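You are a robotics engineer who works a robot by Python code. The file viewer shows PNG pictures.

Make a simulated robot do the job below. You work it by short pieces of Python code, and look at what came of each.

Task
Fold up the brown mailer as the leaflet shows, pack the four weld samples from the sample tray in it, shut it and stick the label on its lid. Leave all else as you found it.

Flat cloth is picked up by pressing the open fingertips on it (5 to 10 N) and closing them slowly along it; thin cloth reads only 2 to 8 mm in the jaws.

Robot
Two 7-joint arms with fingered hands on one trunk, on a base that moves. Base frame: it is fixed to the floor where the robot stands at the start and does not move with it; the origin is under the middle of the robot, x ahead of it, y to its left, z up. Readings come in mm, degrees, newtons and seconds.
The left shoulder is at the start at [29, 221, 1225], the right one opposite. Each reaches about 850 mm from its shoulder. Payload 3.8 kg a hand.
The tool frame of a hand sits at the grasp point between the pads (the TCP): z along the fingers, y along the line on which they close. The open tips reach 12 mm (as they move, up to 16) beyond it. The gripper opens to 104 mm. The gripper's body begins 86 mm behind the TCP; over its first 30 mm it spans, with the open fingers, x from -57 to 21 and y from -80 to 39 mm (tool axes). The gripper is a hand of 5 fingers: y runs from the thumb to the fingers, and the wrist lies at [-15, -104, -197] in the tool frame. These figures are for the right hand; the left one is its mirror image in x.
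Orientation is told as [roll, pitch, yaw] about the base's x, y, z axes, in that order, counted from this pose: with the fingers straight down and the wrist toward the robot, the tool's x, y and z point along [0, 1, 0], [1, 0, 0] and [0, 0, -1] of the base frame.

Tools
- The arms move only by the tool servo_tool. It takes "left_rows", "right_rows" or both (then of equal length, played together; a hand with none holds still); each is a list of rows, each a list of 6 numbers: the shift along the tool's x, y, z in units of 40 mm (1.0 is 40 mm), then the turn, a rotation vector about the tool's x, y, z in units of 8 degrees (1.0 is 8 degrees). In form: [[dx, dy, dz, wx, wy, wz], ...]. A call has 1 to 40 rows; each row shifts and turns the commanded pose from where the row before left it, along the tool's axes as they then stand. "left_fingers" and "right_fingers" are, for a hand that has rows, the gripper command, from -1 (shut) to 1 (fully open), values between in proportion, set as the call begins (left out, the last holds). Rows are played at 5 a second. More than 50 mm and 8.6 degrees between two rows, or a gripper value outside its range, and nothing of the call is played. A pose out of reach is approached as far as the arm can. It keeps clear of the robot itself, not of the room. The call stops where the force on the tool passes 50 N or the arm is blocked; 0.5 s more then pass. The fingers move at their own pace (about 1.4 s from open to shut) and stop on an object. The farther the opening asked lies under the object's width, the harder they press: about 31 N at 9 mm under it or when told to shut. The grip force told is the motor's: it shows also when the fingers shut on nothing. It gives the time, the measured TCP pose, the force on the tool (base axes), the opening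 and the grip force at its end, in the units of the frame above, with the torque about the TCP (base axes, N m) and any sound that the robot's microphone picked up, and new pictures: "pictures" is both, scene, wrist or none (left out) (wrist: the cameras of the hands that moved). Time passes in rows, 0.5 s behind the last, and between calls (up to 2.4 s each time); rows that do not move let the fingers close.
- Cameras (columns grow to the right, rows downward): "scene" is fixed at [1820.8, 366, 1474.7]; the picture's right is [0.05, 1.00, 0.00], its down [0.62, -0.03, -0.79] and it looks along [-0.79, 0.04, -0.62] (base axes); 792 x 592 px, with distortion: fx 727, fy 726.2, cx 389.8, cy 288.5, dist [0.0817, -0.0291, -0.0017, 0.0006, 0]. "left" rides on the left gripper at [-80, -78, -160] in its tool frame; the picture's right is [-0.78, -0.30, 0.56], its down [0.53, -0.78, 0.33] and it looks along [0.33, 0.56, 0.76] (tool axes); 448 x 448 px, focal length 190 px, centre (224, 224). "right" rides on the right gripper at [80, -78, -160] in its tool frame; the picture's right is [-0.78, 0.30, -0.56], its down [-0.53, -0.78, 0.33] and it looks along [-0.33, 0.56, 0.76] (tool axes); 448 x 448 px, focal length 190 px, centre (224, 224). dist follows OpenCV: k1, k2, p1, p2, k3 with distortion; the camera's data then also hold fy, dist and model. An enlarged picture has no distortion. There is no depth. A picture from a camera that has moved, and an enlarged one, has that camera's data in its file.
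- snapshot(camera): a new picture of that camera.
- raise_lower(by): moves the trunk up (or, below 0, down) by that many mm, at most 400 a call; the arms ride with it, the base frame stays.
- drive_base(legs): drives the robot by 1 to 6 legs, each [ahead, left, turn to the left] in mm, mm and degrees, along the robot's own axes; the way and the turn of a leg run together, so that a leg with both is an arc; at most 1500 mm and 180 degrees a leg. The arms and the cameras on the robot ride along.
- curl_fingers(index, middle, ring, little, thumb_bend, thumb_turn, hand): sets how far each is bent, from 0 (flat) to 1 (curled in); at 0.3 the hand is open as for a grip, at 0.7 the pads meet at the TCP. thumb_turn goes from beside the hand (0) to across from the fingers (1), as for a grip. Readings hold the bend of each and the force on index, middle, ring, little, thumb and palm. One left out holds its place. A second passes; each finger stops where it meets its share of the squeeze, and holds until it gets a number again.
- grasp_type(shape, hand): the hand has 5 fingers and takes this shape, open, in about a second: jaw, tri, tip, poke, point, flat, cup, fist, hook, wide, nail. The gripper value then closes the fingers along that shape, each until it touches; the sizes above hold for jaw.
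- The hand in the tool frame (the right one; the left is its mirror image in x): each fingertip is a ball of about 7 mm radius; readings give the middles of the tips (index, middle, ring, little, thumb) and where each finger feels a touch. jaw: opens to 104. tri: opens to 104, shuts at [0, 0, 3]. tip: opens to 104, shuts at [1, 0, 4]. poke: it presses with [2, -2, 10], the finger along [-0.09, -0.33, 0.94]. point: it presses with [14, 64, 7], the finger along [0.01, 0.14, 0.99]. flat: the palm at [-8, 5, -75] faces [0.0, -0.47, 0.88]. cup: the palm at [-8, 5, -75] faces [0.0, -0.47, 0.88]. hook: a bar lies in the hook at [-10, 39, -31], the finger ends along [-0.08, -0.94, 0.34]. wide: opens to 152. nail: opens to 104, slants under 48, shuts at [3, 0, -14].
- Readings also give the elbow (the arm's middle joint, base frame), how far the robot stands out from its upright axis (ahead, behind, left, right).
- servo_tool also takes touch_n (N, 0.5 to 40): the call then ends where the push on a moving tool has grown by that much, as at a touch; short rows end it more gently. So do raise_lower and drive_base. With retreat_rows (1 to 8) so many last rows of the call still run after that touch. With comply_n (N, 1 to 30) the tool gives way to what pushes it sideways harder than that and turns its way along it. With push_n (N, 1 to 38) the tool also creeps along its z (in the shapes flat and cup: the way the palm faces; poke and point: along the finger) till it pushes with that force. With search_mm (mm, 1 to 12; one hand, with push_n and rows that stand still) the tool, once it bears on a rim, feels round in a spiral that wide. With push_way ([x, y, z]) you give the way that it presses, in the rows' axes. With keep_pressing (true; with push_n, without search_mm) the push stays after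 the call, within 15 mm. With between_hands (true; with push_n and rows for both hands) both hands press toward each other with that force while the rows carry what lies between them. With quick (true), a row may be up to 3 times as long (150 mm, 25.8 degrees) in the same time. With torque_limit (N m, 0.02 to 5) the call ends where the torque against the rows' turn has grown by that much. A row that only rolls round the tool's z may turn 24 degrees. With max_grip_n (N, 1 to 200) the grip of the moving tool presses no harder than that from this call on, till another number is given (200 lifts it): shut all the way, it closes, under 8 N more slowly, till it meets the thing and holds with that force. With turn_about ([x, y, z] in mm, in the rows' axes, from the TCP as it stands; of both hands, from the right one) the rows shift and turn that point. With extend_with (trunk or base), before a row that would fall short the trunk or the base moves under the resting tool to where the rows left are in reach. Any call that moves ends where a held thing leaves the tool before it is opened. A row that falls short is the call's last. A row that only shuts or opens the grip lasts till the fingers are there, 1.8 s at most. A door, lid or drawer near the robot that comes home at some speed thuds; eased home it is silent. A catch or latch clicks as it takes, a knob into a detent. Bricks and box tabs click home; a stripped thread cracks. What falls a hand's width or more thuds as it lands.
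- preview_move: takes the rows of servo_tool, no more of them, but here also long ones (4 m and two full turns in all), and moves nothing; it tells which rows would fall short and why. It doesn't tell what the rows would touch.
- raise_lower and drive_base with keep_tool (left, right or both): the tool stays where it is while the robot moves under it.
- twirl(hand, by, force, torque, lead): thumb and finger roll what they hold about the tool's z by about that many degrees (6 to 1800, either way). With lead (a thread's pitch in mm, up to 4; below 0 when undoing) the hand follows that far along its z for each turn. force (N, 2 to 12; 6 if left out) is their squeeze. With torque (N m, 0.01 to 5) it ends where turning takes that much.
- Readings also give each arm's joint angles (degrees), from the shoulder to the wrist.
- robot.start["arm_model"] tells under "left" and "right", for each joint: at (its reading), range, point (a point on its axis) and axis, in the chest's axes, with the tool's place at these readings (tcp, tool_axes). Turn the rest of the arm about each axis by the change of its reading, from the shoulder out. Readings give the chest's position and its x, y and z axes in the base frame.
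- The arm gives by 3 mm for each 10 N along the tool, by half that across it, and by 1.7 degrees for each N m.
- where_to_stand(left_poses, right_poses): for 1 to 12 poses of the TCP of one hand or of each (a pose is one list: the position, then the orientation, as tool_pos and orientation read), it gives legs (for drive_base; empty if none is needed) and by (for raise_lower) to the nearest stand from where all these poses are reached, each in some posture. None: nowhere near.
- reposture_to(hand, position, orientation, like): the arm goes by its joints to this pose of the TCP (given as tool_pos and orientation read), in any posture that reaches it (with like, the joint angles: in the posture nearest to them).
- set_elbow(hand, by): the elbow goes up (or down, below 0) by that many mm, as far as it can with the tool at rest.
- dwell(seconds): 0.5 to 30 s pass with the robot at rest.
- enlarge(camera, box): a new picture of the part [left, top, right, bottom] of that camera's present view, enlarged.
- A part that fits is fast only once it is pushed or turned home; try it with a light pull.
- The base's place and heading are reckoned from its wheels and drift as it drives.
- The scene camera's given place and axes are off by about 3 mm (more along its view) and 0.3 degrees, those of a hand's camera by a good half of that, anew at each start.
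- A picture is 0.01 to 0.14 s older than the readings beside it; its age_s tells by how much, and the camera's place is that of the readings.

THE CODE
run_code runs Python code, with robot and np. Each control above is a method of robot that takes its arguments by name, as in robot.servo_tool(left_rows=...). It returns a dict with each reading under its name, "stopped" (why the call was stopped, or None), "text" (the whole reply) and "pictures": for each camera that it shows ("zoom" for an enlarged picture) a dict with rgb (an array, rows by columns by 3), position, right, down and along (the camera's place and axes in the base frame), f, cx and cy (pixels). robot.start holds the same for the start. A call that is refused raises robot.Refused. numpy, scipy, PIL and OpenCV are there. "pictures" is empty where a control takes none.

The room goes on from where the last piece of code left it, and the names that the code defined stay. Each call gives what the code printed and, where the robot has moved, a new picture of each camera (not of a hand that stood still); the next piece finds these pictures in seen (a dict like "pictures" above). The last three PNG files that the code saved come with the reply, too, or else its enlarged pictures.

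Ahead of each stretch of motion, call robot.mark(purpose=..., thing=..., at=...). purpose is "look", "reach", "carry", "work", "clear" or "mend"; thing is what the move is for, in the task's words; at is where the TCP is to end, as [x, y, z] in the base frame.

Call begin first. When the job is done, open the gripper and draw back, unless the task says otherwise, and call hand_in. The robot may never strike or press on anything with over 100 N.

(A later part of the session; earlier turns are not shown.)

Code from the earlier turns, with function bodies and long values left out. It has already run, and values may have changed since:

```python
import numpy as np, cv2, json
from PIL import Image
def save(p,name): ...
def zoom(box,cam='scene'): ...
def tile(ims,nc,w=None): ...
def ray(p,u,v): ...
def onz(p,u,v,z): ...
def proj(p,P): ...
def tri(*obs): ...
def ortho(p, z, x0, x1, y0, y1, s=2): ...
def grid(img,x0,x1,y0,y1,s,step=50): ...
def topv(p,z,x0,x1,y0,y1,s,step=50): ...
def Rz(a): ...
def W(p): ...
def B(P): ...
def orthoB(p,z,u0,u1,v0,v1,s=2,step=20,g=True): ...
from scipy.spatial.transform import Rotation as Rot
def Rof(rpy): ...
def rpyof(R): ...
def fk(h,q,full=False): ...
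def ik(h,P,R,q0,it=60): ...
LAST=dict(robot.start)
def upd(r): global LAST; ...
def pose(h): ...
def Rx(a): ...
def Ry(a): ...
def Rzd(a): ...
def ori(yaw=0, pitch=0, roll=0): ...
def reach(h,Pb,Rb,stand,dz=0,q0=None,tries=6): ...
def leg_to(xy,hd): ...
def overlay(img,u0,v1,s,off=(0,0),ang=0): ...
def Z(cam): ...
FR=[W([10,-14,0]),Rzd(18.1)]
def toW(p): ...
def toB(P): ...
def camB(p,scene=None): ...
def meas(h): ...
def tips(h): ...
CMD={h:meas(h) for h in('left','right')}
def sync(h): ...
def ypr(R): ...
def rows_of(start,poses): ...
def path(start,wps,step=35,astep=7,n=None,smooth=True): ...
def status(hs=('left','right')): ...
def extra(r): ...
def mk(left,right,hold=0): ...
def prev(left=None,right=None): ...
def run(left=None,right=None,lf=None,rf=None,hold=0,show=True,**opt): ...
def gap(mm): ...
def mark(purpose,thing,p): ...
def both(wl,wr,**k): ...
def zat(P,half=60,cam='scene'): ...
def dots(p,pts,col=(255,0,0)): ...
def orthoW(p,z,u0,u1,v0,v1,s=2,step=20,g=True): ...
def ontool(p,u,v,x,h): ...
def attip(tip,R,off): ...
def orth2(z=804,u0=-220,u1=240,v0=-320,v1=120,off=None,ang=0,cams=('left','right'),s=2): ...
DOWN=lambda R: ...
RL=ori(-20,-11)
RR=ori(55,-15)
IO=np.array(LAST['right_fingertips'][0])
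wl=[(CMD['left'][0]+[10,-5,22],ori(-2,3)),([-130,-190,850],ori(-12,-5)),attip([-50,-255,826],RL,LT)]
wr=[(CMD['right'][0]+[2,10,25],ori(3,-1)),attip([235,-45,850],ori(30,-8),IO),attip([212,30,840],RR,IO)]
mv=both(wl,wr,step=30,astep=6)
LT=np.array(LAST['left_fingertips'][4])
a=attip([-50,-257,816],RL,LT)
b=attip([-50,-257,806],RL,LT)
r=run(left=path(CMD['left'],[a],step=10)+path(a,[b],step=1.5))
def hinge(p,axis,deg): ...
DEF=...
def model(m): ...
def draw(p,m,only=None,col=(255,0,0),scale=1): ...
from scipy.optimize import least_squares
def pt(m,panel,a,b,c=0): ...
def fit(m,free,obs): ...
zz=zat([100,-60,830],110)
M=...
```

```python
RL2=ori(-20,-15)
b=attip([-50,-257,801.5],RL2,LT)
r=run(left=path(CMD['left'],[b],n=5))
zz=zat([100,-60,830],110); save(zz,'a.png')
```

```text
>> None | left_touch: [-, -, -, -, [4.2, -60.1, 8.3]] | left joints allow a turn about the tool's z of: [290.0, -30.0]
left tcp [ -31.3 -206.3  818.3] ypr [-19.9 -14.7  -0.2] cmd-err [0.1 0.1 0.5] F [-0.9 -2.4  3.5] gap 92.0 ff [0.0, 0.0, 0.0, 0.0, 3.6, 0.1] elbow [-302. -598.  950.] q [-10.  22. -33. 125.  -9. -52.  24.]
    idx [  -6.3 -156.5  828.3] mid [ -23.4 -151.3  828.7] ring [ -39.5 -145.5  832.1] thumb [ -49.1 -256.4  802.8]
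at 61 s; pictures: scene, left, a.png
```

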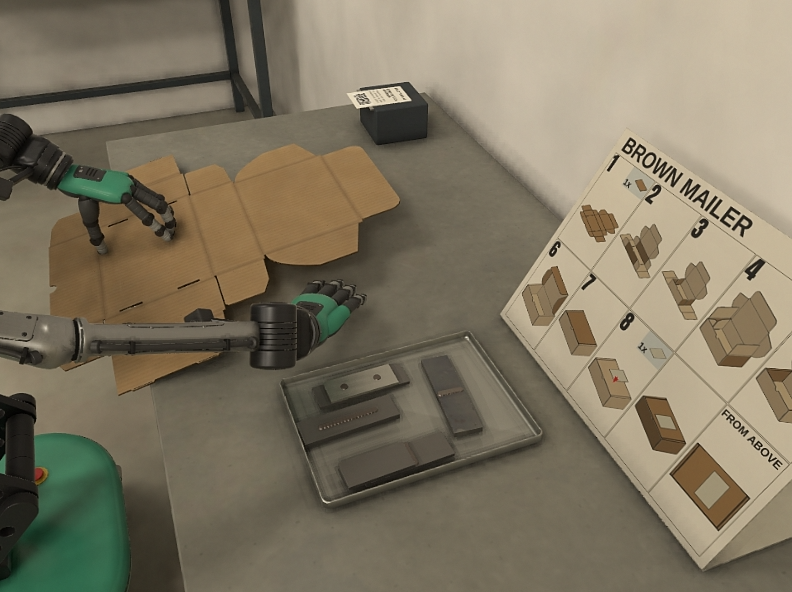

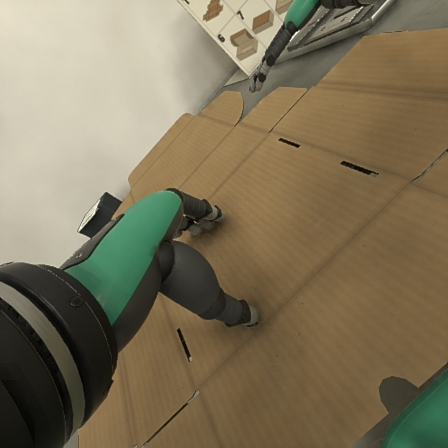

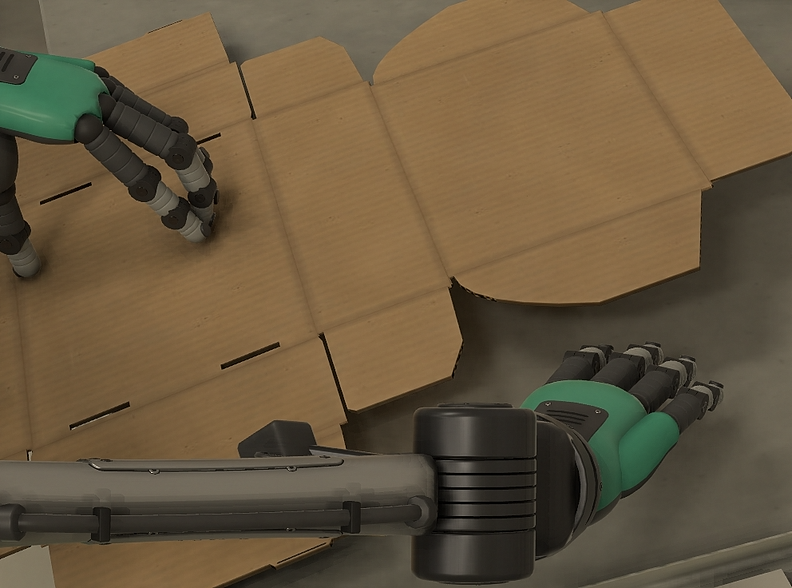

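```python
M=fit(M,['u','v','yaw','tilt','back','lid'],[(zz,'base',118,43.5,250,355),(zz,'base',118,-43.5,99,416),(zz,'base',-118,-43.5,66,193),(zz,'lid',114,160,452,278),(zz,'lid',-114,160,372,83),(zz,'lid',114,318,710,186),(zz,'lid',-114,318,602,12)])
print(pt(M,'wR',181.5,229),pt(M,'wR',181.5,287),pt(M,'ebR',197,141),pt(M,'iR',283,76))
def ikc(h,P,R,q0=None):
    c=toB(LAST['chest position']); Rc=FR[1].T@np.array(LAST['chest axes']).T
    q,ep,er=ik(h,Rc.T@(np.array(P)-c),Rc.T@R,q0 if q0 is not None else LAST[h+'_joint angles'])
    return q,ep,er,Rc@fk(h,q,True)[2][3]+c
def chk(h,poses,every=1):
    q=None
    for i,(P,R) in enumerate(poses):
        q,ep,er,el=ikc(h,P,R,q)
        if i%every==0 or i==len(poses)-1 or ep>2: print(i,np.round(P),np.round(q),round(ep,1),round(er,1),el.round())
HV=M['v']+81
def lidpose(th,r=165,u=138,yaw=55,pitch=-15,off=9):
    t=np.radians(th); return attip([u,HV+r*np.cos(t)+off*np.sin(t),804+r*np.sin(t)-off*np.cos(t)],ori(yaw,pitch),IO)
ins=path(CMD['right'],[attip([195,38,820],RR,IO),attip([138,58,818],RR,IO)],step=15)
arc=[lidpose(th,yaw=np.interp(th,[10,60,110],[55,80,88]),pitch=np.interp(th,[10,60],[-15,-20])) for th in np.arange(10,111,5)]
chk('right',ins+arc,3); prev(right=ins+arc);
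```

```text
{'u': -3.8, 'v': -183.5, 'yaw': -0.9, 'tilt': 12.7, 'back': -3.5, 'lid': -0.2} res mm [ 0.2 -0.3 -0.9 -0.1 -1.  -0.2 -0.9 -0.6 -0.2  1.   2.4  0.4  0.2 -1. ]
[181.19897215  37.8076376  853.91605954] [182.09878033  95.08649414 862.98925851] [195.33199851 -49.33118896 840.08433889] [ 280.314458  -114.7799583  829.3922366]
0 [282.  -6. 778.] [ 49.  46. -63.  55. 127. -44. -84.] 0.0 0.0 [ 424. -380. 1078.]
3 [253.   6. 770.] [ 50.  41. -65.  53. 126. -42. -83.] 0.1 0.0 [ 407. -366. 1073.]
6 [216.  19. 769.] [ 53.  38. -68.  51. 125. -39. -80.] 0.2 0.0 [ 389. -352. 1072.]
9 [218.  24. 802.] [ 56.  38. -67.  51. 125. -46. -82.] 0.3 0.0 [ 392. -346. 1083.]
12 [220.  17. 839.] [ 58.  40. -65.  52. 126. -55. -85.] 0.2 0.0 [ 399. -343. 1096.]
15 [221.   1. 870.] [ 60.  42. -64.  54. 127. -63. -87.] 0.2 0.0 [ 408. -345. 1105.]
18 [221. -26. 894.] [ 59.  46. -63.  61. 127. -67. -87.] 0.0 0.0 [ 426. -357. 1111.]
21 [221. -63. 909.] [ 56.  54. -61.  74. 128. -65. -84.] 0.0 0.0 [ 453. -384. 1118.]
24 [ 220. -102.  913.] [ 52.  60. -60.  84. 129. -64. -84.] 0.0 0.0 [ 474. -411. 1125.]
27 [ 220. -141.  906.] [ 47.  65. -59.  92. 130. -62. -86.] 0.2 0.0 [ 489. -436. 1131.]
every row is in reach
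right fingertips at the last pose, as now bent (base frame): [[993.0, 99.0, 963.0], [976.0, 118.0, 962.0], [979.0, 142.0, 963.0], [997.0, 170.0, 966.0], [1166.0, 49.0, 975.0]]
at 61 s; pictures: scene
```

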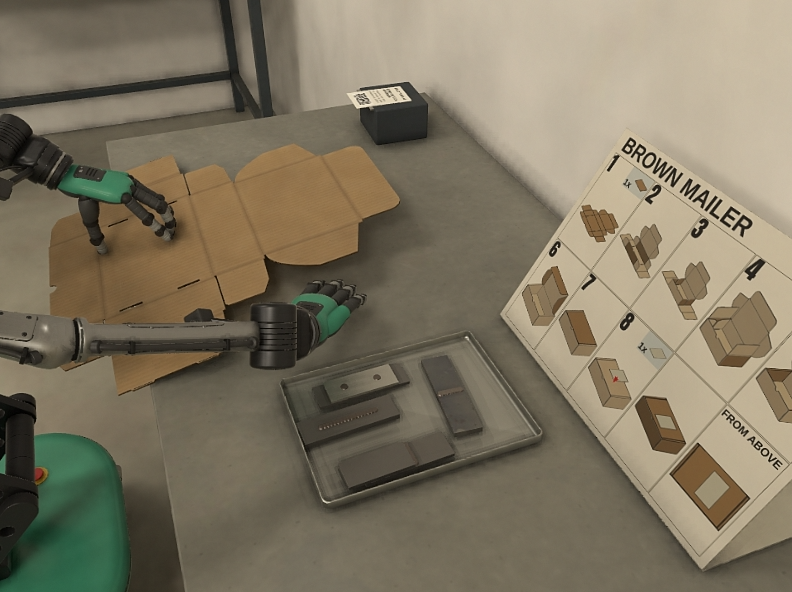

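```python
ins=path(CMD['right'],[attip([195,38,822],RR,IO),attip([136,58,819],RR,IO)],step=15)
mark('reach','back wall and lid of the mailer',ins[-1][0])
r=run(right=ins)
LT=np.array(LAST['left_fingertips'][4])
RL=ori(-20,3)
b=attip([-50,-256,818],RL,LT)
mark('work','brown mailer (hold its base)',b[0])
r=run(left=path(CMD['left'],[attip([-50,-257,810],ori(-20,-8),LT),b],astep=4))
r=run(left=[],hold=4,push_n=12,keep_pressing=True,push_way=DOWN(RL))
status(['right'])
save(zat([100,-60,830],110),'a.png')
```

```text
>> None | left_touch: [-, -, -, -, [4.3, -59.2, 9.0]] | right_touch: [[13.6, 55.3, -71.9], -, -, -, -] | right joints allow a turn about the tool's z of: [20.0, -20.0]
right tcp [211.1  16.4 769.6] ypr [ 55. -15.   0.] cmd-err [-2.5 -2.1 -0.7] F [ 0.4 -0.1 -1. ] gap 165.4 ff [0.4, 0.0, 0.1, 0.0, 0.0, 0.1] elbow [ 391. -350. 1068.] q [ 52.  38. -67.  53. 123. -38. -78.]
    idx [133.5  55.9 818.3] mid [138.3  80.8 816.2] ring [157.7  94.7 817.9] thumb [ 201.7 -109.3  843.2]
  >> None | left_touch: [-, [10.5, 57.8, 11.7], -, -, -] | right_touch: [[13.3, 57.3, -69.9], -, -, -, -] | left joints allow a turn about the tool's z of: [220.0, -50.0]
left tcp [ -31.9 -201.9  819.8] ypr [-19.7   2.1   0.2] cmd-err [-0.6  2.   3.2] F [-0.9 -0.   5.5] gap 95.5 ff [0.0, 4.9, 0.1, 0.0, 0.0, 0.0] elbow [-276. -539.  942.] q [  2.  16. -34. 121.   2. -76.  19.]
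    idx [  -7.  -151.5  813.3] mid [ -23.6 -144.9  814.5] ring [ -39.8 -139.5  817.4] thumb [ -51.1 -255.   819.4]
  >> None | left_mean force: [-1.2, -0.04, 7.38] | left_still pressing with: 12 | left_touch: [-, [8.5, 57.1, 11.8], -, -, -] | right_mean force: [0.24, 0.29, -2.04] | right_touch: [[14.1, 56.9, -67.2], -, -, -, -] | left joints allow a turn about the tool's z of: [220.0, -50.0]
left tcp [ -30.9 -201.2  816.6] ypr [-19.7   1.5   0.3] cmd-err [0. 0. 0.] F [-1.5 -0.2 10.4] gap 96.1 ff [0.0, 9.5, 0.0, 0.1, 0.1, 0.0] elbow [-276. -546.  938.] q [  1.  17. -34. 120.   1. -75.  19.]
    idx [  -6.  -150.8  810.7] mid [ -22.8 -146.2  811.4] ring [ -38.7 -138.9  814.9] thumb [ -50.  -254.3  815.6]
right tcp [212.2  17.  769.4] ypr [ 54.9 -14.9   0. ] cmd-err [-1.5 -1.5 -0.9] F [ 0.1  0.9 -1.5] gap 166.2 ff [1.8, 0.0, 0.0, 0.1, 0.1, 0.0] elbow [ 389. -349. 1072.] q [ 52.  38. -67.  53. 123. -38. -78.]
    idx [134.2  57.2 816.6] mid [139.4  81.6 815.8] ring [158.8  95.5 817.5] thumb [ 202.5 -108.6  843.1]
at 66 s; pictures: scene, right, left, a.png
```

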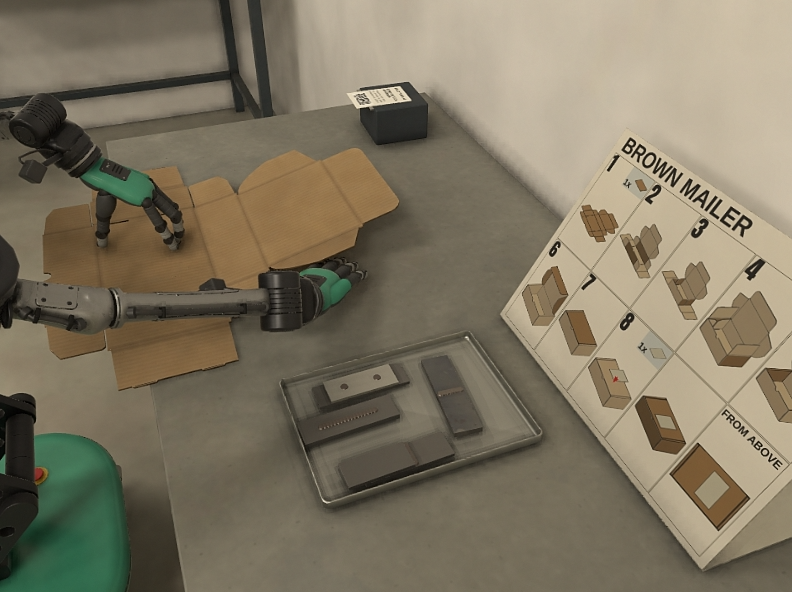

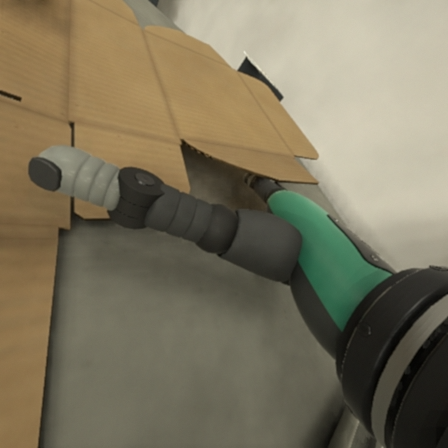

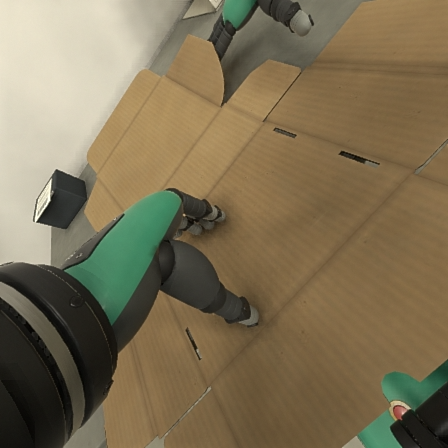

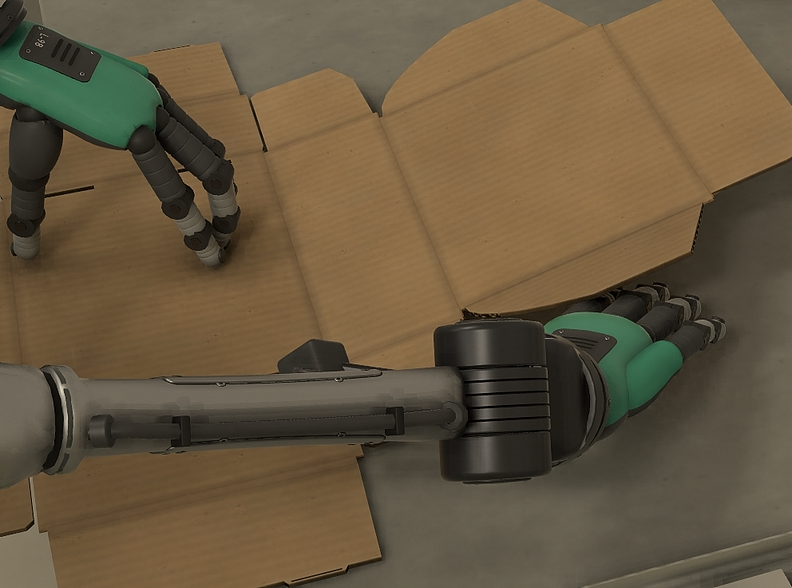

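```python
def lp(th): return lidpose(th,r=162,u=np.interp(th,[8,35],[134,103]),yaw=np.interp(th,[8,40,70],[55,76,88]),pitch=np.interp(th,[8,35],[-15,-22]))
arc=[lp(th) for th in np.arange(11,71,4.2)]
chk('right',arc,4); prev(right=arc)
mark('work','back wall and lid of the mailer',lp(105)[0])
r=run(right=arc,hold=2); status(['left'])
```

```text
0 [209.  22. 776.] [ 53.  36. -66.  50. 124. -41. -81.] 0.0 0.0 [ 383. -349. 1070.]
4 [191.  26. 815.] [ 56.  32. -61.  43. 125. -56. -90.] 0.0 0.0 [ 366. -331. 1078.]
8 [183.  14. 853.] [ 60.  32. -61.  42. 126. -66. -93.] 0.0 0.0 [ 364. -322. 1092.]
12 [183. -12. 883.] [ 60.  37. -61.  52. 126. -70. -91.] 0.2 0.0 [ 390. -333. 1100.]
14 [183. -29. 894.] [ 60.  40. -61.  57. 126. -72. -90.] 0.2 0.0 [ 401. -340. 1103.]
every row is in reach
right fingertips at the last pose, as now bent (base frame): [[925.0, 195.0, 953.0], [909.0, 214.0, 953.0], [911.0, 237.0, 953.0], [930.0, 266.0, 956.0], [1099.0, 145.0, 960.0]]
  >> None | left_mean force: [-3.02, -0.77, 12.34] | left_still pressing with: 12 | left_touch: [-, [8.8, 56.6, 12.3], -, -, -] | right_mean force: [0.21, 1.46, -0.92] | right_touch: [[17.2, 86.7, -35.7], -, -, -, -] | right joints allow a turn about the tool's z of: [50.0, -30.0]
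right tcp [182.6 -29.7 892. ] ypr [ 87.4 -21.7   0.2] cmd-err [-0.5 -0.9 -2.1] F [ 0.7  2.3 -0.7] gap 166.5 ff [1.6, 0.0, 0.0, 0.1, 0.0, 0.1] elbow [ 403. -342. 1104.] q [ 61.  41. -64.  58. 128. -71. -90.]
    idx [103.  -36.2 948.3] mid [ 92.7 -14.5 949.5] ring [101.8   7.6 950.2] thumb [ 250.3 -141.   958. ]
left tcp [ -32.3 -200.9  815.8] ypr [-19.6   1.2   0.2] cmd-err [-1.5  0.4 -0.8] F [-2.8  0.8 12.8] gap 95.9 ff [0.0, 12.1, 0.0, 0.0, 0.1, 0.0] elbow [-277. -540.  939.] q [  1.  17. -34. 120.   1. -74.  19.]
    idx [  -7.5 -150.4  810.2] mid [ -24.1 -145.4  809.6] ring [ -40.3 -138.5  814.3] thumb [ -51.4 -254.   814.5]
at 69 s; pictures: scene, right
```

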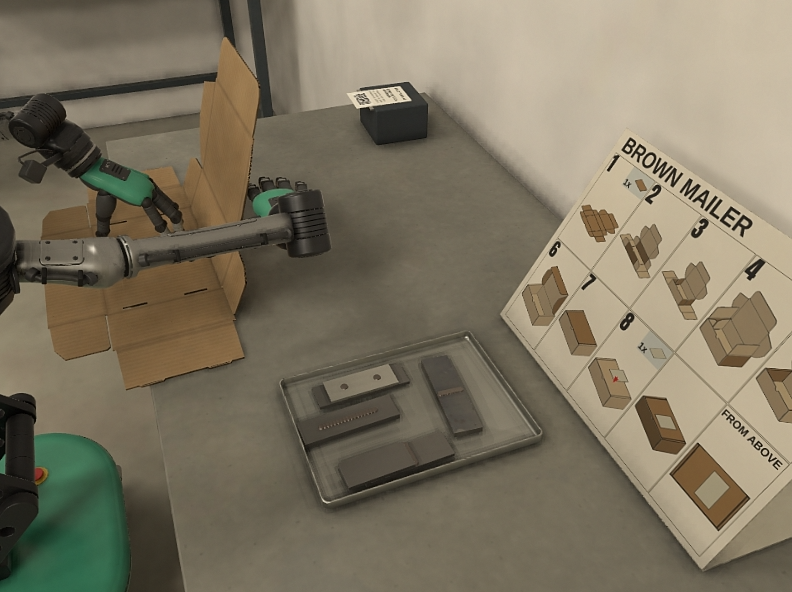

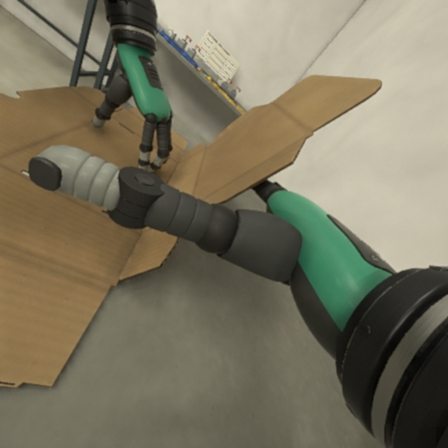

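```python
zz=camB(zoom([100,20,400,330]),True); zl=camB(robot.snapshot(camera='left')['pictures']['left'])
M.update(tilt=0,back=66,lid=8,wR=10)
Image.fromarray(draw(zz,M,scale=1.5)).save('a.png');Image.fromarray(np.hstack([draw(zl,M,scale=2),draw(camB(seen['right']),M,scale=2)])).save('b.png')
```

```text
at 69 s; pictures: a.png, b.png
```

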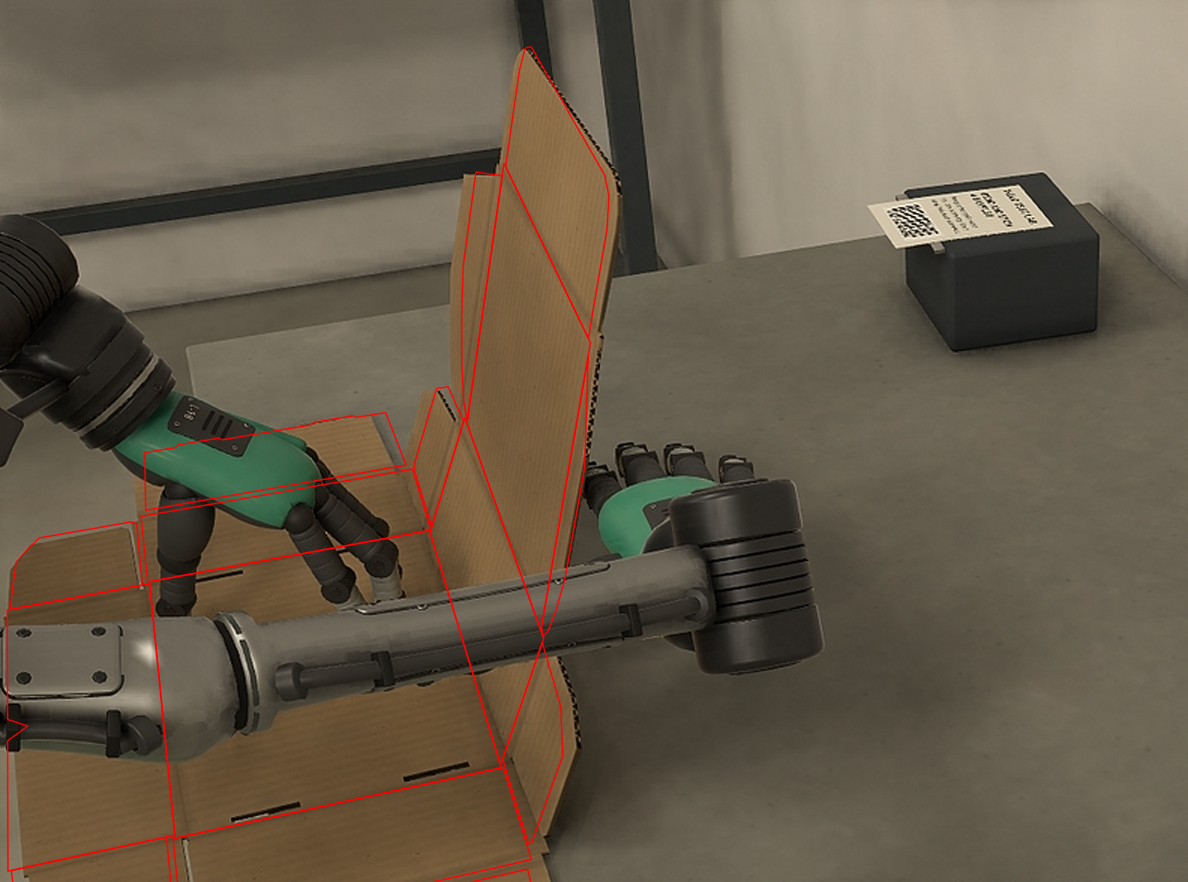

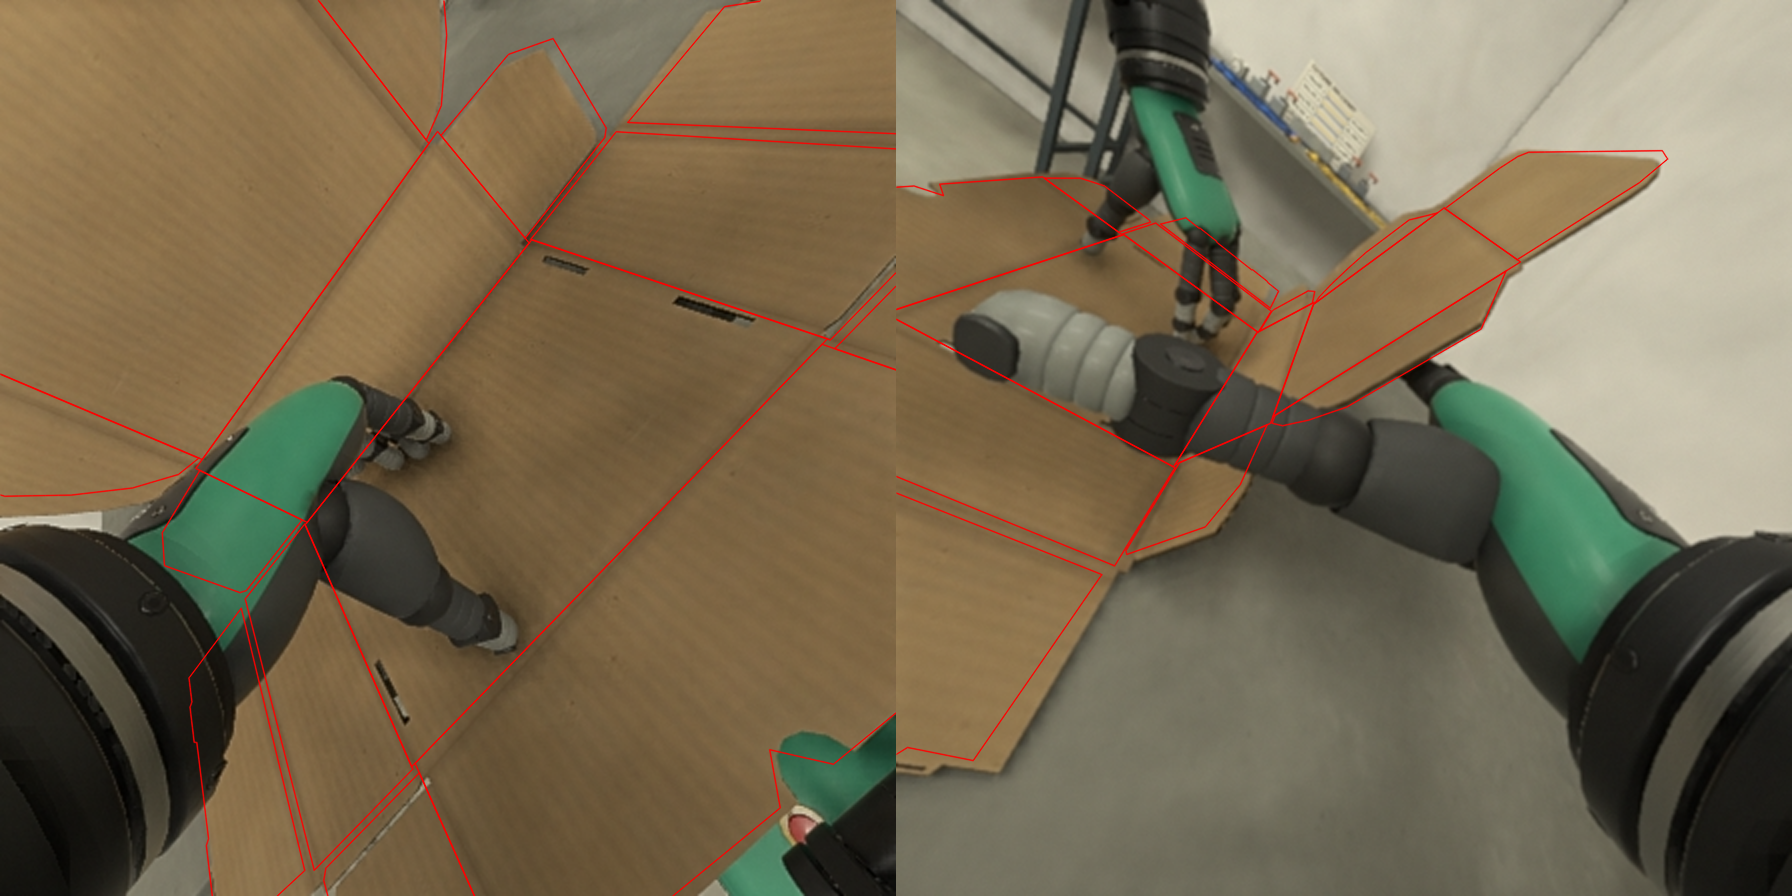

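```python
HV=-101.5
arc=[lp(th) for th in np.arange(74,108.1,4.25)]
r=run(right=arc,hold=3)
z1=camB(zoom([50,0,350,330]),True); l1=camB(robot.snapshot(camera='left')['pictures']['left'])
r=run(right=[lp(th) for th in np.arange(103,77,-5)],hold=2)
z2=camB(zoom([50,0,350,330]),True); l2=camB(robot.snapshot(camera='left')['pictures']['left'])
M.update(u=-1.5,v=-183,yaw=0.5,wR=0)
Image.fromarray(np.hstack([draw(z1,{**M,'back':104,'lid':8}),draw(z2,{**M,'back':88,'lid':0})])).save('a.png')
Image.fromarray(np.hstack([draw(l1,{**M,'back':104,'lid':8},scale=2),draw(l2,{**M,'back':88,'lid':0},scale=2)])).save('b.png')
```

```text
>> None | left_mean force: [-2.15, -1.92, 11.73] | left_still pressing with: 12 | left_touch: [-, [8.6, 57.1, 10.9], -, -, -] | right_mean force: [-0.2, 1.01, 0.25] | right_touch: [[16.7, 93.3, -23.7], -, -, -, -] | right joints allow a turn about the tool's z of: [40.0, -120.0]
right tcp [ 180.6 -134.6  903.3] ypr [ 87.7 -21.7   0.3] cmd-err [-2.5 -1.1  1.3] F [ 0.4  1.5 -0.4] gap 166.9 ff [1.2, 0.0, 0.0, 0.1, 0.0, 0.1] elbow [ 477. -421. 1123.] q [ 49.  61. -62.  92. 130. -58. -84.]
    idx [ 100.5 -140.8  961.1] mid [  90.6 -119.9  960.8] ring [ 99.5 -97.7 961.4] thumb [ 249.  -245.4  969.4]
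  >> None | left_mean force: [-1.32, -1.73, 12.39] | left_still pressing with: 12 | left_touch: [-, [8.7, 57.0, 12.2], -, -, -] | right_mean force: [-0.52, 1.08, -0.37] | right_touch: [[17.9, 85.6, -36.1], -, -, -, -] | right joints allow a turn about the tool's z of: [50.0, -90.0]
right tcp [181.5 -51.6 902.5] ypr [ 87.9 -21.9   0.3] cmd-err [-1.5 -2.   0.7] F [-0.5  0.3  0.6] gap 166.9 ff [0.7, 0.0, 0.0, 0.1, 0.0, 0.1] elbow [ 423. -357. 1106.] q [ 58.  46. -63.  66. 128. -69. -87.]
    idx [101.  -59.9 962.2] mid [ 91.7 -37.2 960.3] ring [100.5 -15.  960.9] thumb [ 250.5 -162.2  968.4]
at 73 s; pictures: scene, right, a.png, b.png
```

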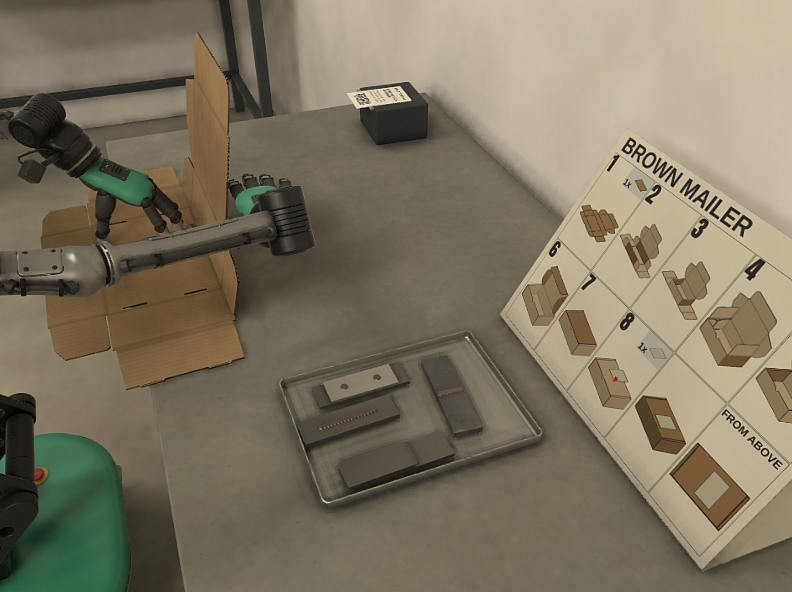

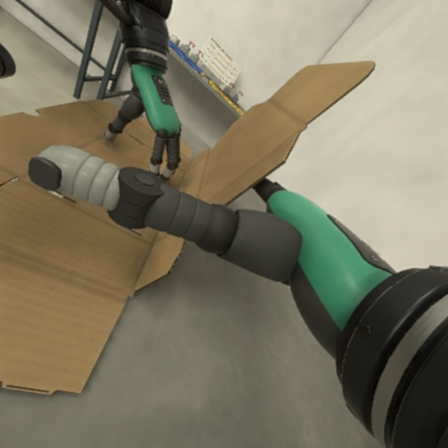

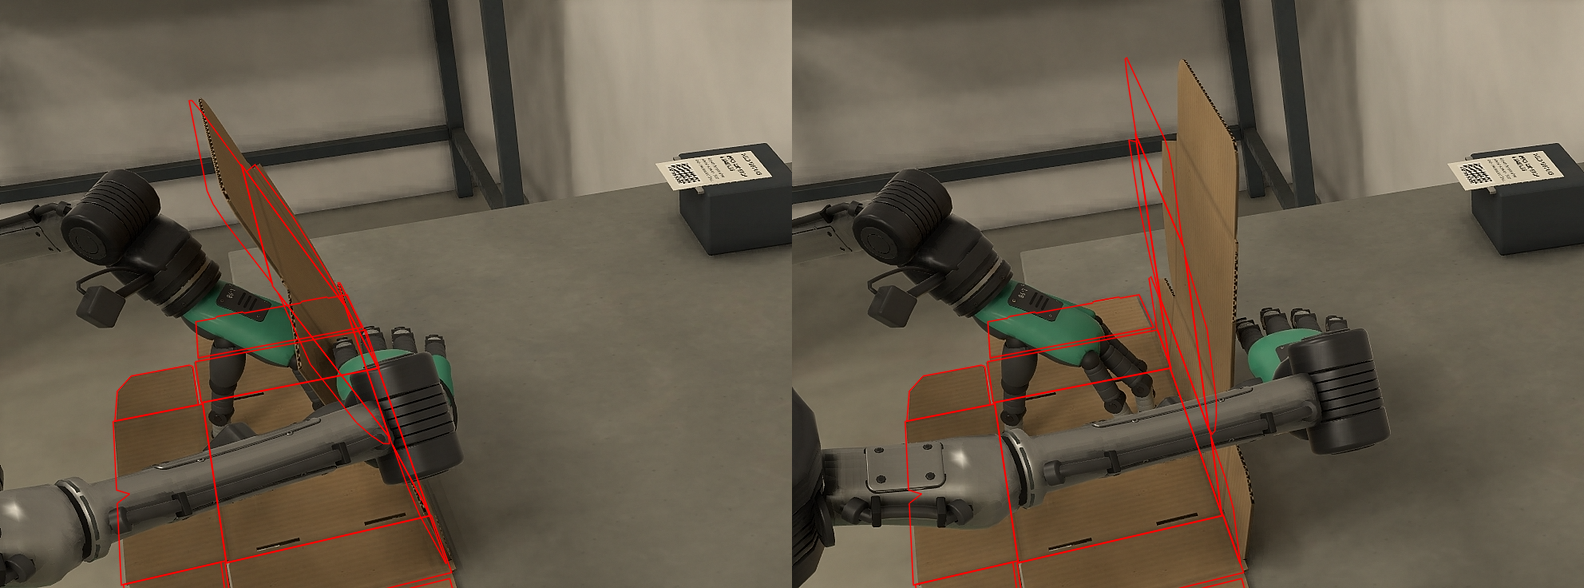

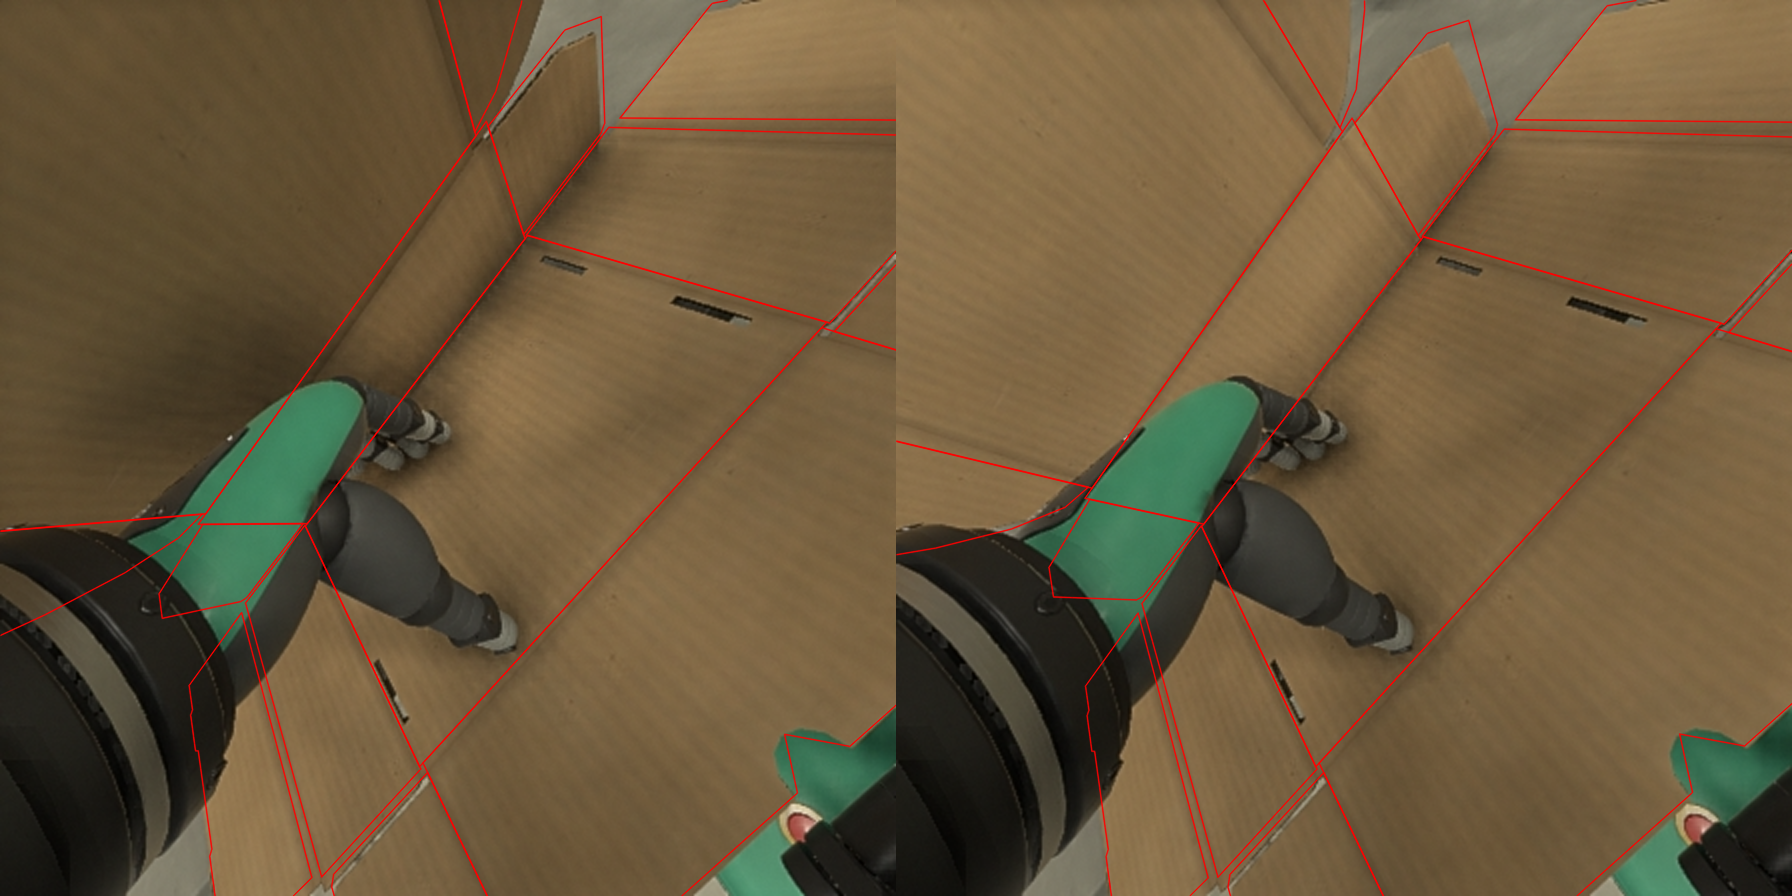

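```python
def lq(th): return lidpose(th,r=162,u=103,yaw=np.interp(th,[8,40,70],[55,76,88]),pitch=-22)
mark('work','back wall and lid of the mailer',lq(55)[0])
r=run(right=[lq(th) for th in (73,68,63)],hold=3)
if LAST['right_finger forces'][0]>0.2:
    r=run(right=[lq(th) for th in (58,53,48)],hold=3)
z2=camB(zoom([100,0,400,330]),True); l2=camB(robot.snapshot(camera='left')['pictures']['left'])
M.update(back=55,lid=0)
Image.fromarray(np.hstack([draw(z2,M,scale=896/588)[:896],draw(l2,M,scale=2)])).save('a.png')
```

```text
>> None | left_mean force: [-2.04, -1.54, 11.79] | left_still pressing with: 12 | left_touch: [-, [9.0, 56.4, 10.9], -, -, -] | right_mean force: [-0.21, 0.76, 0.05] | right_touch: [[18.4, 67.5, -55.1], -, -, -, -] | right joints allow a turn about the tool's z of: [50.0, -20.0]
right tcp [181.8 -15.4 885.3] ypr [ 85.2 -21.8  -0. ] cmd-err [-1.6 -1.  -0.1] F [ 0.7 -0.  -0.7] gap 166.4 ff [0.5, 0.0, 0.1, 0.0, 0.0, 0.0] elbow [ 391. -335. 1104.] q [ 60.  38. -62.  53. 126. -70. -91.]
    idx [100.9 -19.4 943. ] mid [ 92.7   3.1 943. ] ring [102.6  24.9 943.7] thumb [ 245.2 -129.5  950.8]
  >> None | left_mean force: [-2.03, -1.48, 12.09] | left_still pressing with: 12 | left_touch: [-, [9.2, 57.2, 12.2], -, -, -] | right_mean force: [0.16, 0.43, -0.34] | right joints allow a turn about the tool's z of: [50.0, -10.0]
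right tcp [180.9  10.3 860. ] ypr [ 79.5 -22.    0. ] cmd-err [-2.6 -0.3  0.5] F [-0.1  0.8  0.5] gap 166.4 ff [0.3, 0.1, 0.0, 0.0, 0.0, 0.1] elbow [ 365. -323. 1093.] q [ 60.  32. -61.  43. 126. -68. -93.]
    idx [ 99.8  13.3 917.7] mid [ 94.3  37.6 918. ] ring [106.3  58.2 918.7] thumb [ 232.9 -109.6  925.2]
at 77 s; pictures: scene, right
```

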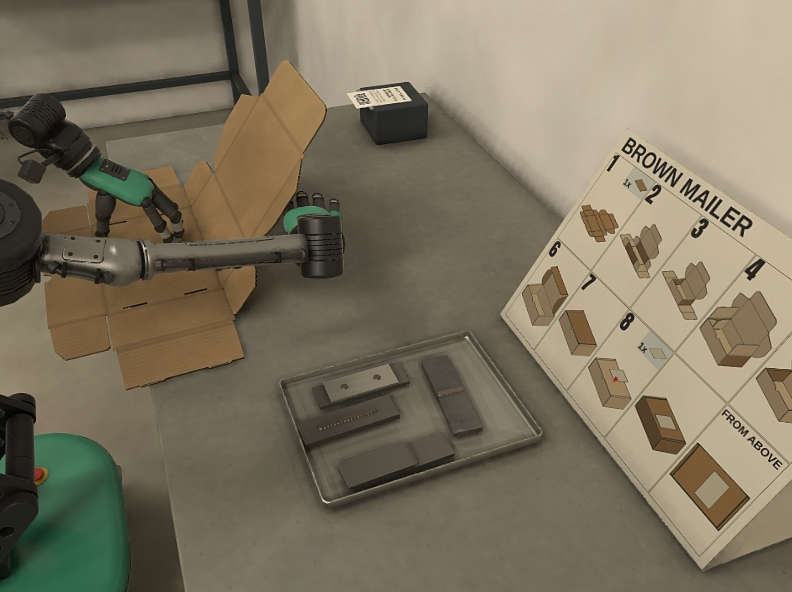

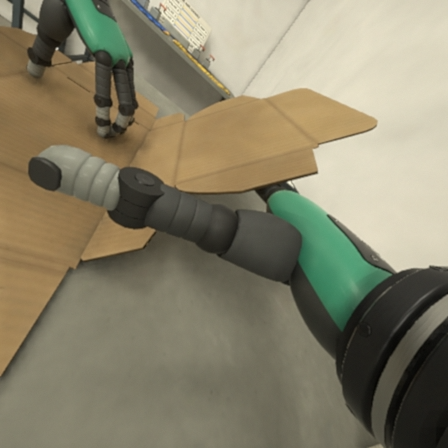

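```python
RL=ori(-35,-1)
sync('left')
mark('reach','brown mailer (hold its side flap)',[-248,-172,816])
w=path(CMD['left'],[(CMD['left'][0]+[-8,0,22],ori(-21,1)),([-150,-190,842],ori(-28,0)),([-248,-172,832],RL)],step=30)
prev(left=w)
r=run(left=w,lf=2*90/152-1)
sync('left')
r=run(left=path(CMD['left'],[([-248,-172,821],RL)],step=6),hold=6,push_n=16,keep_pressing=True)
status(['right'])
```

```text
every row is in reach
left fingertips at the last pose, as now bent (base frame): [[657.0, 9.0, 823.0], [640.0, 14.0, 823.0], [624.0, 20.0, 827.0], [609.0, 23.0, 845.0], [618.0, -95.0, 825.0]]
  >> None | left joints allow a turn about the tool's z of: [180.0, -140.0]
left tcp [-249.2 -171.   828.1] ypr [-35.1   0.9  -0.4] cmd-err [-1.2  1.  -3.9] F [ 0.  -0.5 -0.2] gap 90.5 ff [0.1, 0.0, 0.0, 0.0, 0.1, 0.0] elbow [-409. -559. 1015.] q [ -6.  45.  -4. 115.  54. -61. -18.]
    idx [-214.6 -131.6  823.8] mid [-228.  -121.6  822.5] ring [-241.3 -111.1  827. ] thumb [-279.8 -214.6  826.3]
  >> None | left_mean force: [-0.43, 0.03, 16.5] | left_still pressing with: 16 | left_touch: [-, [8.2, 52.2, 12.6], -, -, [-3.6, -60.0, 9.0]] | right_mean force: [0.08, 0.26, -0.27] | right_touch: [[17.4, 37.6, -79.1], -, -, -, -] | left joints allow a turn about the tool's z of: [180.0, -110.0]
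left tcp [-247.4 -171.6  812.9] ypr [-34.9  -1.2   0.5] cmd-err [0. 0. 0.] F [-0.7 -0.2 16.1] gap 89.3 ff [0.0, 6.0, 0.0, 0.1, 10.2, 0.1] elbow [-405. -571. 1011.] q [ -7.  44.  -4. 114.  53. -57. -20.]
    idx [-212.9 -131.9  810.4] mid [-227.5 -124.   810. ] ring [-239.7 -111.6  814.2] thumb [-278.  -215.3  809. ]
right tcp [182.9  10.6 859.1] ypr [ 79.5 -22.    0. ] cmd-err [-0.6 -0.  -0.4] F [ 0.3 -0.2 -0.6] gap 166.4 ff [0.3, 0.1, 0.0, 0.0, 0.0, 0.0] elbow [ 365. -323. 1093.] q [ 60.  32. -61.  43. 126. -68. -93.]
    idx [101.8  13.6 916.8] mid [ 96.3  37.9 917.1] ring [108.3  58.5 917.8] thumb [ 234.9 -109.3  924.3]
at 81 s; pictures: scene, left
```

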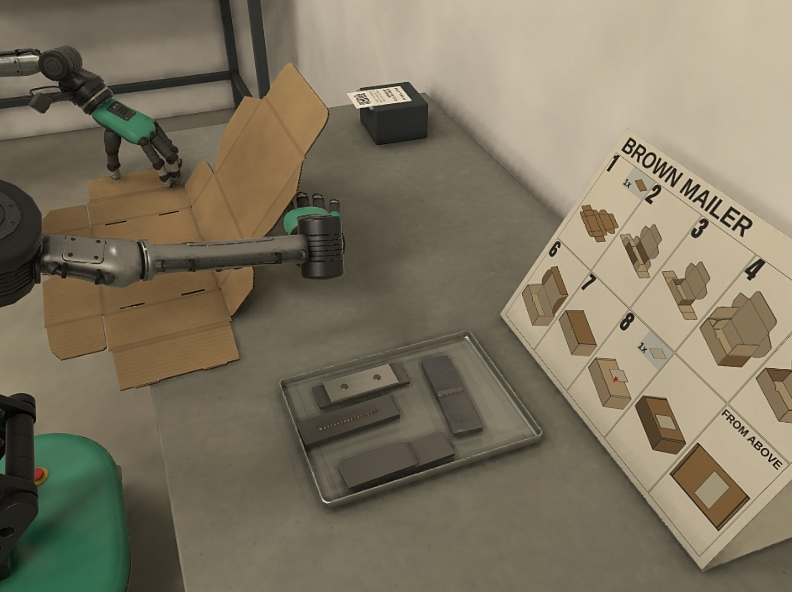

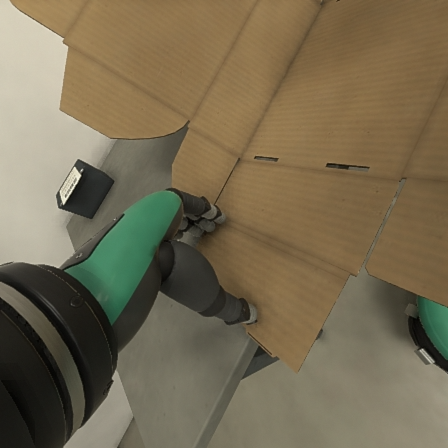

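```python
l2=camB(seen['left']); z2=camB(zoom([30,40,400,400]),True)
M=fit(M,['u','v','yaw','back','lid'],[(l2,'base',-118,43.5,266,158),(l2,'base',-118,-43.5,348,167),(l2,'iL',-283,-76,299,372),(l2,'lid',-114,160,188,122),(l2,'lid',-114,318,64,40)])
print(pt(M,'ebL',-197.5,88),pt(M,'ebL',-197.5,141),pt({**M,'back':135},'ebL',-197.5,141))
Image.fromarray(np.hstack([draw(z2,M),draw(l2,M,scale=588/448)])).save('a.png')
HV=M['v']+81
def lq(th): return lidpose(th,r=160,u=100,yaw=np.interp(th,[8,40,70],[55,76,88]),pitch=-22,off=np.interp(th,[90,150],[9,8]))
arc=[lq(th) for th in np.arange(54,175,6)]
chk('right',arc,4); prev(right=arc);
```

```text
{'u': -6.3, 'v': -189.0, 'yaw': 0.1, 'back': 44.7, 'lid': 8.4} res mm [-0.3 -1.3  0.4 -2.  -1.5  1.2  2.5 -0.2 -1.7  1.2]
[-203.94975484 -103.36923698  808.92376292] [-204.0155055   -65.69692225  846.20368217] [-203.86702278 -150.77116797  846.42640687]
0 [181.  -6. 869.] [ 59.  36. -61.  51. 126. -67. -91.] 0.0 0.0 [ 387. -334. 1094.]
4 [180. -57. 900.] [ 56.  46. -60.  69. 126. -68. -87.] 0.0 0.0 [ 428. -362. 1102.]
8 [ 180. -123.  904.] [ 48.  58. -58.  89. 127. -61. -83.] 0.0 0.0 [ 472. -414. 1111.]
12 [ 180. -186.  880.] [ 38.  67. -57. 102. 129. -53. -86.] 0.0 0.0 [ 496. -456. 1121.]
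16 [ 180. -233.  832.] [ 28.  70. -57. 105. 130. -47. -94.] 0.0 0.0 [ 502. -480. 1118.]
20 [ 180. -257.  770.] [  22.   65.  -58.   99.  131.  -45. -103.] 0.0 0.0 [ 492. -486. 1092.]
every row is in reach
right fingertips at the last pose, as now bent (base frame): [[994.0, -23.0, 829.0], [977.0, -4.0, 828.0], [980.0, 19.0, 829.0], [998.0, 48.0, 832.0], [1167.0, -73.0, 836.0]]
at 81 s; pictures: scene, a.png
```

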